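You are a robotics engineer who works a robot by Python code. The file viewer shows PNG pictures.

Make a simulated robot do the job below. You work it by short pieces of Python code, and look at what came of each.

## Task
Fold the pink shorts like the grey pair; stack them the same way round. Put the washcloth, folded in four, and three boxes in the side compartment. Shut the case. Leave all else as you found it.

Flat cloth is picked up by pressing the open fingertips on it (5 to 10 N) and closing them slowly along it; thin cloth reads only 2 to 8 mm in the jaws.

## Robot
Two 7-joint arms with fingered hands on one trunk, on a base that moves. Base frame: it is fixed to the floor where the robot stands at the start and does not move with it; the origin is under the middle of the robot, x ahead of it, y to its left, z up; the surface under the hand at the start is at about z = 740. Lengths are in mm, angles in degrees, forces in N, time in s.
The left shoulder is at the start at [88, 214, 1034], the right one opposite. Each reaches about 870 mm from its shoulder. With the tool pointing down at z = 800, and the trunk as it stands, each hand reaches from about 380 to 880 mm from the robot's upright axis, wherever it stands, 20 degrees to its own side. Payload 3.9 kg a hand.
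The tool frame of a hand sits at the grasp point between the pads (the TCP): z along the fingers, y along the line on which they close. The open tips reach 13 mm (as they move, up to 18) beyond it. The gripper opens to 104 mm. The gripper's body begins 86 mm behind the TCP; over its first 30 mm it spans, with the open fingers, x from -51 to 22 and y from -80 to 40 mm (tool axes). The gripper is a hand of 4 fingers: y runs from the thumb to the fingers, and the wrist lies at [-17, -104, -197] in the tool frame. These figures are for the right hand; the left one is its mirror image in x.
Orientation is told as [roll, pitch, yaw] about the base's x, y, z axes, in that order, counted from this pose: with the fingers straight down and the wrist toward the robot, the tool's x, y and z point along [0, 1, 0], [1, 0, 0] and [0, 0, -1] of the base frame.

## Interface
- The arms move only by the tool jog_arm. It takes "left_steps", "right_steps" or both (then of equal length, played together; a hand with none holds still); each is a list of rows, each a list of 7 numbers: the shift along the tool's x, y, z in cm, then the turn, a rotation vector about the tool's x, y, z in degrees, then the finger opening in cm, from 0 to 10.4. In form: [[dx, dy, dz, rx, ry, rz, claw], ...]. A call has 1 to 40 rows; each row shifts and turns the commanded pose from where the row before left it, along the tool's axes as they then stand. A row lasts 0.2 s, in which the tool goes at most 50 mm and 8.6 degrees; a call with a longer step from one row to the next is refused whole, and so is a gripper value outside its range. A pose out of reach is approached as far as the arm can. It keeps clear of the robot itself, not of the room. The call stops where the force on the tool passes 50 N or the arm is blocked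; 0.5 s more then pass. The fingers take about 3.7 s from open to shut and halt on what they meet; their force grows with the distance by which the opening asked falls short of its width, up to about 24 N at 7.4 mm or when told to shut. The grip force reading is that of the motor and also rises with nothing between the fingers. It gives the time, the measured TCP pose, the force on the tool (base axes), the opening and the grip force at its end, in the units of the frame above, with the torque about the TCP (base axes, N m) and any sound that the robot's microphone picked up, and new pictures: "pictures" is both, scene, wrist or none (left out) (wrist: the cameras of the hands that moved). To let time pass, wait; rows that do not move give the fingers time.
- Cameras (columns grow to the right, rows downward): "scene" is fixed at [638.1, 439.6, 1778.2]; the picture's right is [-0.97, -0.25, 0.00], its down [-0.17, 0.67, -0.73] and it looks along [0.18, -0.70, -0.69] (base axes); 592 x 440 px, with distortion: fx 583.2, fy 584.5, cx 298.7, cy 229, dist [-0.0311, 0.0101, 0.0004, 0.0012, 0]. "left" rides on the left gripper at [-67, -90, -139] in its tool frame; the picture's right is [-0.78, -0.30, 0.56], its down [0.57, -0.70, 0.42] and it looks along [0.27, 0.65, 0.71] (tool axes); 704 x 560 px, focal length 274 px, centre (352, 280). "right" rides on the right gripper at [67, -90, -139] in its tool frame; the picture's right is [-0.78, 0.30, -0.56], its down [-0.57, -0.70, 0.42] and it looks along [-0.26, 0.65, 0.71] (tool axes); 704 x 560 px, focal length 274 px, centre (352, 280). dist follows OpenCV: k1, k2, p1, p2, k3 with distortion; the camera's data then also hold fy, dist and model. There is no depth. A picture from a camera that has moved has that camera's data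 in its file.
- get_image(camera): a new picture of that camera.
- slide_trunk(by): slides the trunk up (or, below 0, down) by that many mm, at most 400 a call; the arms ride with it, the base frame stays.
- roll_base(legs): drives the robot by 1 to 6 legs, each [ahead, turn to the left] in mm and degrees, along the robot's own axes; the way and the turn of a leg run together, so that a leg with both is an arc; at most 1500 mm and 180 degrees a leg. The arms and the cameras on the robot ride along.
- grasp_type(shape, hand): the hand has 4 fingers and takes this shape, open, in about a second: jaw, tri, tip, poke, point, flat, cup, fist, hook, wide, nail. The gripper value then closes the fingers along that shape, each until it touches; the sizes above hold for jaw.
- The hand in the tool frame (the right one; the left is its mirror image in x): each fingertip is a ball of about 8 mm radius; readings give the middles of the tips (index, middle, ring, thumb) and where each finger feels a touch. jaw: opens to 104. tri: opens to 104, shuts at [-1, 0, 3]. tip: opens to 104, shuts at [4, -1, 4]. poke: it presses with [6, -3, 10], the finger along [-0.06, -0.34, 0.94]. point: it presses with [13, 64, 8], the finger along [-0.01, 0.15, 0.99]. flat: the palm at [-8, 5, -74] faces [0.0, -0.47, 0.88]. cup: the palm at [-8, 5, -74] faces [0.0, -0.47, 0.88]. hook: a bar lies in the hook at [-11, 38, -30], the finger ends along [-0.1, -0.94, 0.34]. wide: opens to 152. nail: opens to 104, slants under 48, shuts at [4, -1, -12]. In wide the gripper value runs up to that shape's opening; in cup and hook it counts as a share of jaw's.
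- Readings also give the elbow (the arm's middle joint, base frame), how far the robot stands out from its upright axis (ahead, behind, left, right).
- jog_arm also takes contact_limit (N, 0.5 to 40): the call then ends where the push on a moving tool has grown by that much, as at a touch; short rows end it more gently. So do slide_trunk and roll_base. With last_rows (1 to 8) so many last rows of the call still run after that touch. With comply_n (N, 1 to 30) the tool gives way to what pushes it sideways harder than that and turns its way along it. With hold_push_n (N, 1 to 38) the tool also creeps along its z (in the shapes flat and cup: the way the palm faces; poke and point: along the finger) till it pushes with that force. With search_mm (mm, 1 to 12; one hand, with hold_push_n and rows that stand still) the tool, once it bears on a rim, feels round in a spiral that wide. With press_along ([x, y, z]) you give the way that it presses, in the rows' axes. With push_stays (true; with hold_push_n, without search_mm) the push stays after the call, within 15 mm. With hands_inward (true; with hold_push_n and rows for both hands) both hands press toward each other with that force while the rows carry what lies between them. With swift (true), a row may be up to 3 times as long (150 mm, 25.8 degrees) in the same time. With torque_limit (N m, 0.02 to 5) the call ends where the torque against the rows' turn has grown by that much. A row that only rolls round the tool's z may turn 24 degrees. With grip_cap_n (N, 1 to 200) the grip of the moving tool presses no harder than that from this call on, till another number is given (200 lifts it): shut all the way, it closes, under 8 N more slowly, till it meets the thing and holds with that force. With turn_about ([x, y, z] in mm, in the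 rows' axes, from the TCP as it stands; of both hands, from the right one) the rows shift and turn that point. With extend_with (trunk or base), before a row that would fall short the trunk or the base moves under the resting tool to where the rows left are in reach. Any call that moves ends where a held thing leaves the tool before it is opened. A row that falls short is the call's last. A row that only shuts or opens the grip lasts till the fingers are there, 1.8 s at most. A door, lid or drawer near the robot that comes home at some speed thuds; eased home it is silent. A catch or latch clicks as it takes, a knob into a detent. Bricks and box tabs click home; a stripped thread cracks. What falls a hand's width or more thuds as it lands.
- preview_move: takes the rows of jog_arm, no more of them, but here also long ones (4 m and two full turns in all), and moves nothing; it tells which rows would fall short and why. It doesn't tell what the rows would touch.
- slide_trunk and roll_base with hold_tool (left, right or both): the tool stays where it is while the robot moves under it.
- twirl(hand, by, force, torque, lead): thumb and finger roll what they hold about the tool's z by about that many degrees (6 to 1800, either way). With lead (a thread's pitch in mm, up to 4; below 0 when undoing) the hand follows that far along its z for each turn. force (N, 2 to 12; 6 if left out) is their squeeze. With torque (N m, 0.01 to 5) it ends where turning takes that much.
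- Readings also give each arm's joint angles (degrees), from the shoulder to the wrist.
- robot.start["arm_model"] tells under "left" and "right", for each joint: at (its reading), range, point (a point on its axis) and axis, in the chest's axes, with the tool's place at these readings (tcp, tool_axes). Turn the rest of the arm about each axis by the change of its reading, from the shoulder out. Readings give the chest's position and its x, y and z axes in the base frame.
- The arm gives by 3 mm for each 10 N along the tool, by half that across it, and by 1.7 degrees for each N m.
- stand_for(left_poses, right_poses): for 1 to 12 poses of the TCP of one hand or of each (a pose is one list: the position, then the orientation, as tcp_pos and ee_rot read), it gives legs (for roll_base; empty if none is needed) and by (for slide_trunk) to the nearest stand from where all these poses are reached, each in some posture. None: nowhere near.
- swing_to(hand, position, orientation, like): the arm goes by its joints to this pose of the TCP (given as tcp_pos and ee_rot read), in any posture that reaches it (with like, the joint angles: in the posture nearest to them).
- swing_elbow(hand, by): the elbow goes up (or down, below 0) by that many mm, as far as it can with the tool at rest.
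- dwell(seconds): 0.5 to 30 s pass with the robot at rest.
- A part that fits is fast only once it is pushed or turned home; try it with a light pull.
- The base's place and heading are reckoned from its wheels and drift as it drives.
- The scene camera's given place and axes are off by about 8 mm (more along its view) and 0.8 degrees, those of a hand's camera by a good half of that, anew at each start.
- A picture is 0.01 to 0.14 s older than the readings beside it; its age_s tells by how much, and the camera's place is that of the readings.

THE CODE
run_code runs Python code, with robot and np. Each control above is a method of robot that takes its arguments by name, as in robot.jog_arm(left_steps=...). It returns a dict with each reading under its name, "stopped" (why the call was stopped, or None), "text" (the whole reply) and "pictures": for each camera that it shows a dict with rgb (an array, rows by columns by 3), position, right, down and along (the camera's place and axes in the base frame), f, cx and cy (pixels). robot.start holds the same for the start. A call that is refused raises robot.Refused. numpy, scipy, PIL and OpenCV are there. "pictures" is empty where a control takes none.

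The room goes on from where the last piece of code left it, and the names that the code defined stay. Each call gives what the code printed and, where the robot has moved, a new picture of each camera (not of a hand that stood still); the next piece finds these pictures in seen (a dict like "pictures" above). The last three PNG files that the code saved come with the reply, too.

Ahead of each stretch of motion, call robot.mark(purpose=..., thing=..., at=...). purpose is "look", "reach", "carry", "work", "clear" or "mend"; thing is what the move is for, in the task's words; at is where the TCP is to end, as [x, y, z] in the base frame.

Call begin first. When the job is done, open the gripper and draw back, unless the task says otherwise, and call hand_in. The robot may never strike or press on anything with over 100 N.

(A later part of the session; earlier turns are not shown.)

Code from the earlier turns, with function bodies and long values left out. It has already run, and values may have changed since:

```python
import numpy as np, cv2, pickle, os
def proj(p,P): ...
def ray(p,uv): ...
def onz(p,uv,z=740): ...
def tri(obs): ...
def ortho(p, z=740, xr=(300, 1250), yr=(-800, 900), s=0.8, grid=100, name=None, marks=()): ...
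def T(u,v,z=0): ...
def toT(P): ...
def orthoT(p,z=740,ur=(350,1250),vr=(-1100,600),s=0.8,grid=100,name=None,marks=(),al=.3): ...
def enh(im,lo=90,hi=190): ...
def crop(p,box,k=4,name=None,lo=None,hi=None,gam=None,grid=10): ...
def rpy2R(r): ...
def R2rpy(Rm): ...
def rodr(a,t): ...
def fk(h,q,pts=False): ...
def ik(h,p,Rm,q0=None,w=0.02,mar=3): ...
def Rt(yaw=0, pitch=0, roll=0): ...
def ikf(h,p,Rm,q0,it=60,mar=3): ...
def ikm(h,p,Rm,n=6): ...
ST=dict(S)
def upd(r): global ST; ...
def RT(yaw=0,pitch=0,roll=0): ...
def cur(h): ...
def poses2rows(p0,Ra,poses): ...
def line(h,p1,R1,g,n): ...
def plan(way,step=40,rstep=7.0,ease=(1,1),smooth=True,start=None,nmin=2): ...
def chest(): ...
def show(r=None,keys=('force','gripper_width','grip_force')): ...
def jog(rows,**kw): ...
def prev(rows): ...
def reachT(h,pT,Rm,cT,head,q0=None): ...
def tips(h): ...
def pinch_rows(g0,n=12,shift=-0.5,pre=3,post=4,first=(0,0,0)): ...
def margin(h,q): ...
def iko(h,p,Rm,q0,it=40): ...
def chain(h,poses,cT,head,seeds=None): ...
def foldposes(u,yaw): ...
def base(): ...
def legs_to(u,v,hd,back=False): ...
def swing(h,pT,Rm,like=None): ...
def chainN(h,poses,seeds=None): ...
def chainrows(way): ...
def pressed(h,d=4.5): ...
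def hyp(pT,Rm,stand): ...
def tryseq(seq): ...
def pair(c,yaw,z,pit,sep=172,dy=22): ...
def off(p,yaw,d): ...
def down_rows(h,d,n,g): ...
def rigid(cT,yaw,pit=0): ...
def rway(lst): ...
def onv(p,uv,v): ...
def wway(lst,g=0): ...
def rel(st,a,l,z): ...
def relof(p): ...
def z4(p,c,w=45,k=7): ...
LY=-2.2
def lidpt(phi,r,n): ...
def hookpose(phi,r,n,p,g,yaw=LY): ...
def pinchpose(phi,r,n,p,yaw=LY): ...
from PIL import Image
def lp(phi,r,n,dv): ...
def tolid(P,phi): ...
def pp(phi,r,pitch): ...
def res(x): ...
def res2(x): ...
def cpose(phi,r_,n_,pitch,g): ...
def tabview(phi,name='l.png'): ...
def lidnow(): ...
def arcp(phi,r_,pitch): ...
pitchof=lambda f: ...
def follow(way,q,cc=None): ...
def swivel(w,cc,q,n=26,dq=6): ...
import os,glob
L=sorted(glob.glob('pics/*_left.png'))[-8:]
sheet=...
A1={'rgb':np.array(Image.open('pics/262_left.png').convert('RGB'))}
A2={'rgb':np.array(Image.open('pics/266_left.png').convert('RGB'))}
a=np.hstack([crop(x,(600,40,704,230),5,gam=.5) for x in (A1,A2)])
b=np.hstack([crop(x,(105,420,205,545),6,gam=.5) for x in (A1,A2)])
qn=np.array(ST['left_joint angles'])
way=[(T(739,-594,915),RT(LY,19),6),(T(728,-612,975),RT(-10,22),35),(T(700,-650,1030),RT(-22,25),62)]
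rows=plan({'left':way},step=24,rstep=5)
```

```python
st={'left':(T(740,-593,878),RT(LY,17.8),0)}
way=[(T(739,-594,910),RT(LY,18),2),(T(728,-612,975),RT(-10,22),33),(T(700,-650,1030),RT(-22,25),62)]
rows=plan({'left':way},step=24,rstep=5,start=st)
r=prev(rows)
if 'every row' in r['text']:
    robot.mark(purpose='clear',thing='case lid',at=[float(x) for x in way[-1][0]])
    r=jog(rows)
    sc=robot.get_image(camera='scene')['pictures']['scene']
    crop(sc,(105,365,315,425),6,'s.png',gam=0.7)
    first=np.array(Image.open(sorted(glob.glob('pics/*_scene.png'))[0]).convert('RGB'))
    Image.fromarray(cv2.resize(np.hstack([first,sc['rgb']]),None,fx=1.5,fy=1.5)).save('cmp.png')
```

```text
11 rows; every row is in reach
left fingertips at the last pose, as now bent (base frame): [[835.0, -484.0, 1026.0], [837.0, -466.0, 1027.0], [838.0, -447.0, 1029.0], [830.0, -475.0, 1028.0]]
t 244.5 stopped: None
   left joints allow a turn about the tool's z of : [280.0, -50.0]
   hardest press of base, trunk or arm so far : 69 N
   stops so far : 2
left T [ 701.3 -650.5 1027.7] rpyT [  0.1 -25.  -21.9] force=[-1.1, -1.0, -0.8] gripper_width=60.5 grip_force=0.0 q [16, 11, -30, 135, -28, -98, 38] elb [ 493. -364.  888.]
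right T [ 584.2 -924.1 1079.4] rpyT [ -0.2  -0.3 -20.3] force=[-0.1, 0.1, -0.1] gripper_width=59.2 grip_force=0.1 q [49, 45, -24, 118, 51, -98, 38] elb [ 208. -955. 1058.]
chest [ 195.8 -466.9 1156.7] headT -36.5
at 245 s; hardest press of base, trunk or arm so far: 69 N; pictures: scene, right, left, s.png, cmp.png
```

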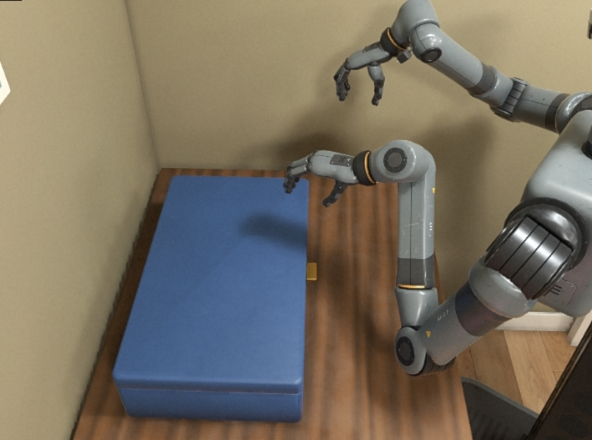

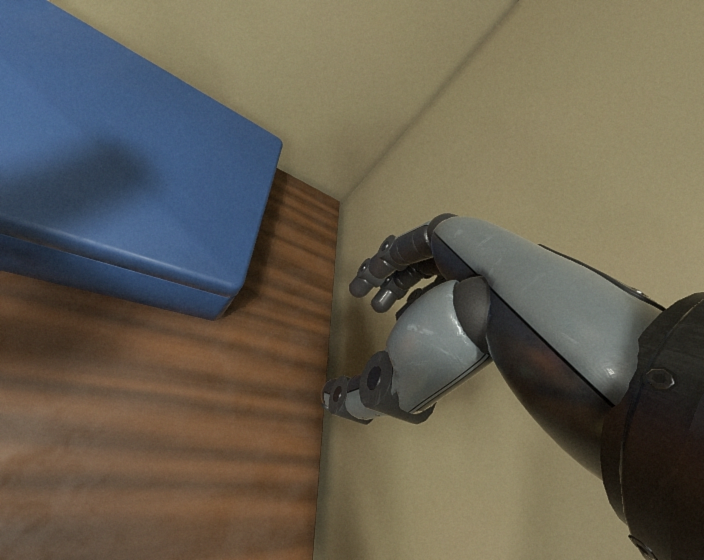

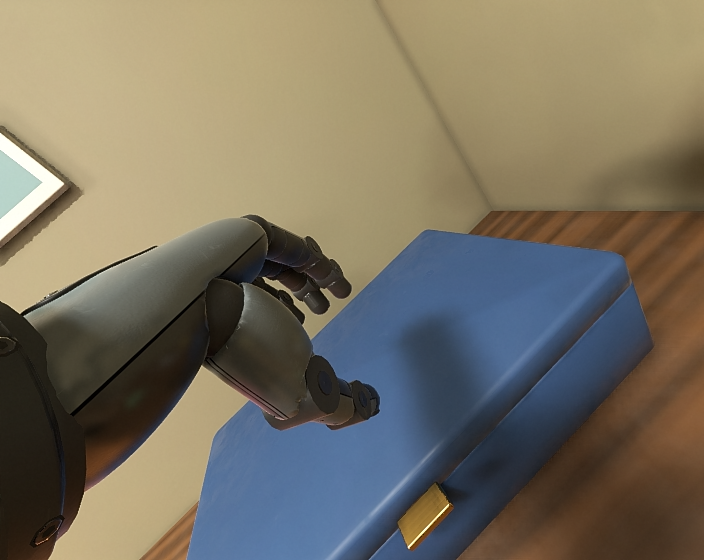

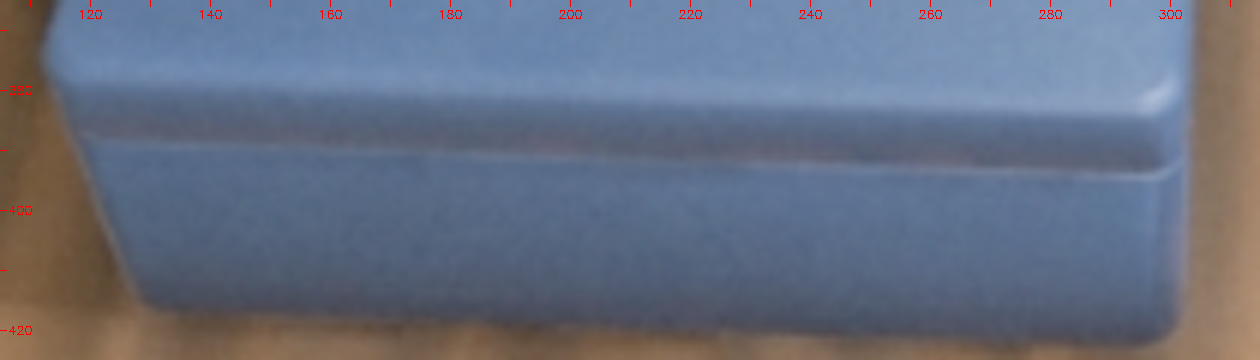

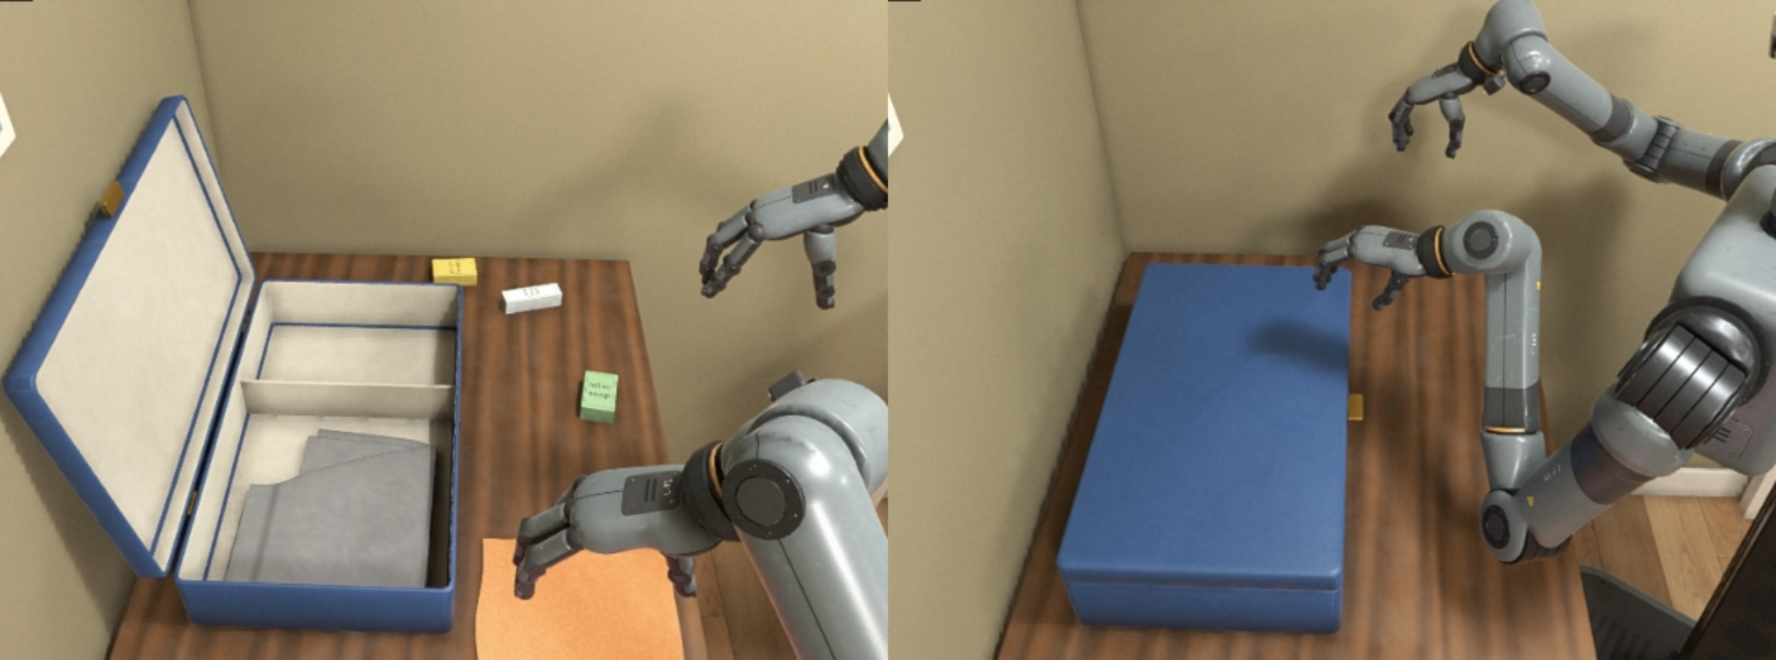

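Request:
hand_in()

```text
Handed in.
```

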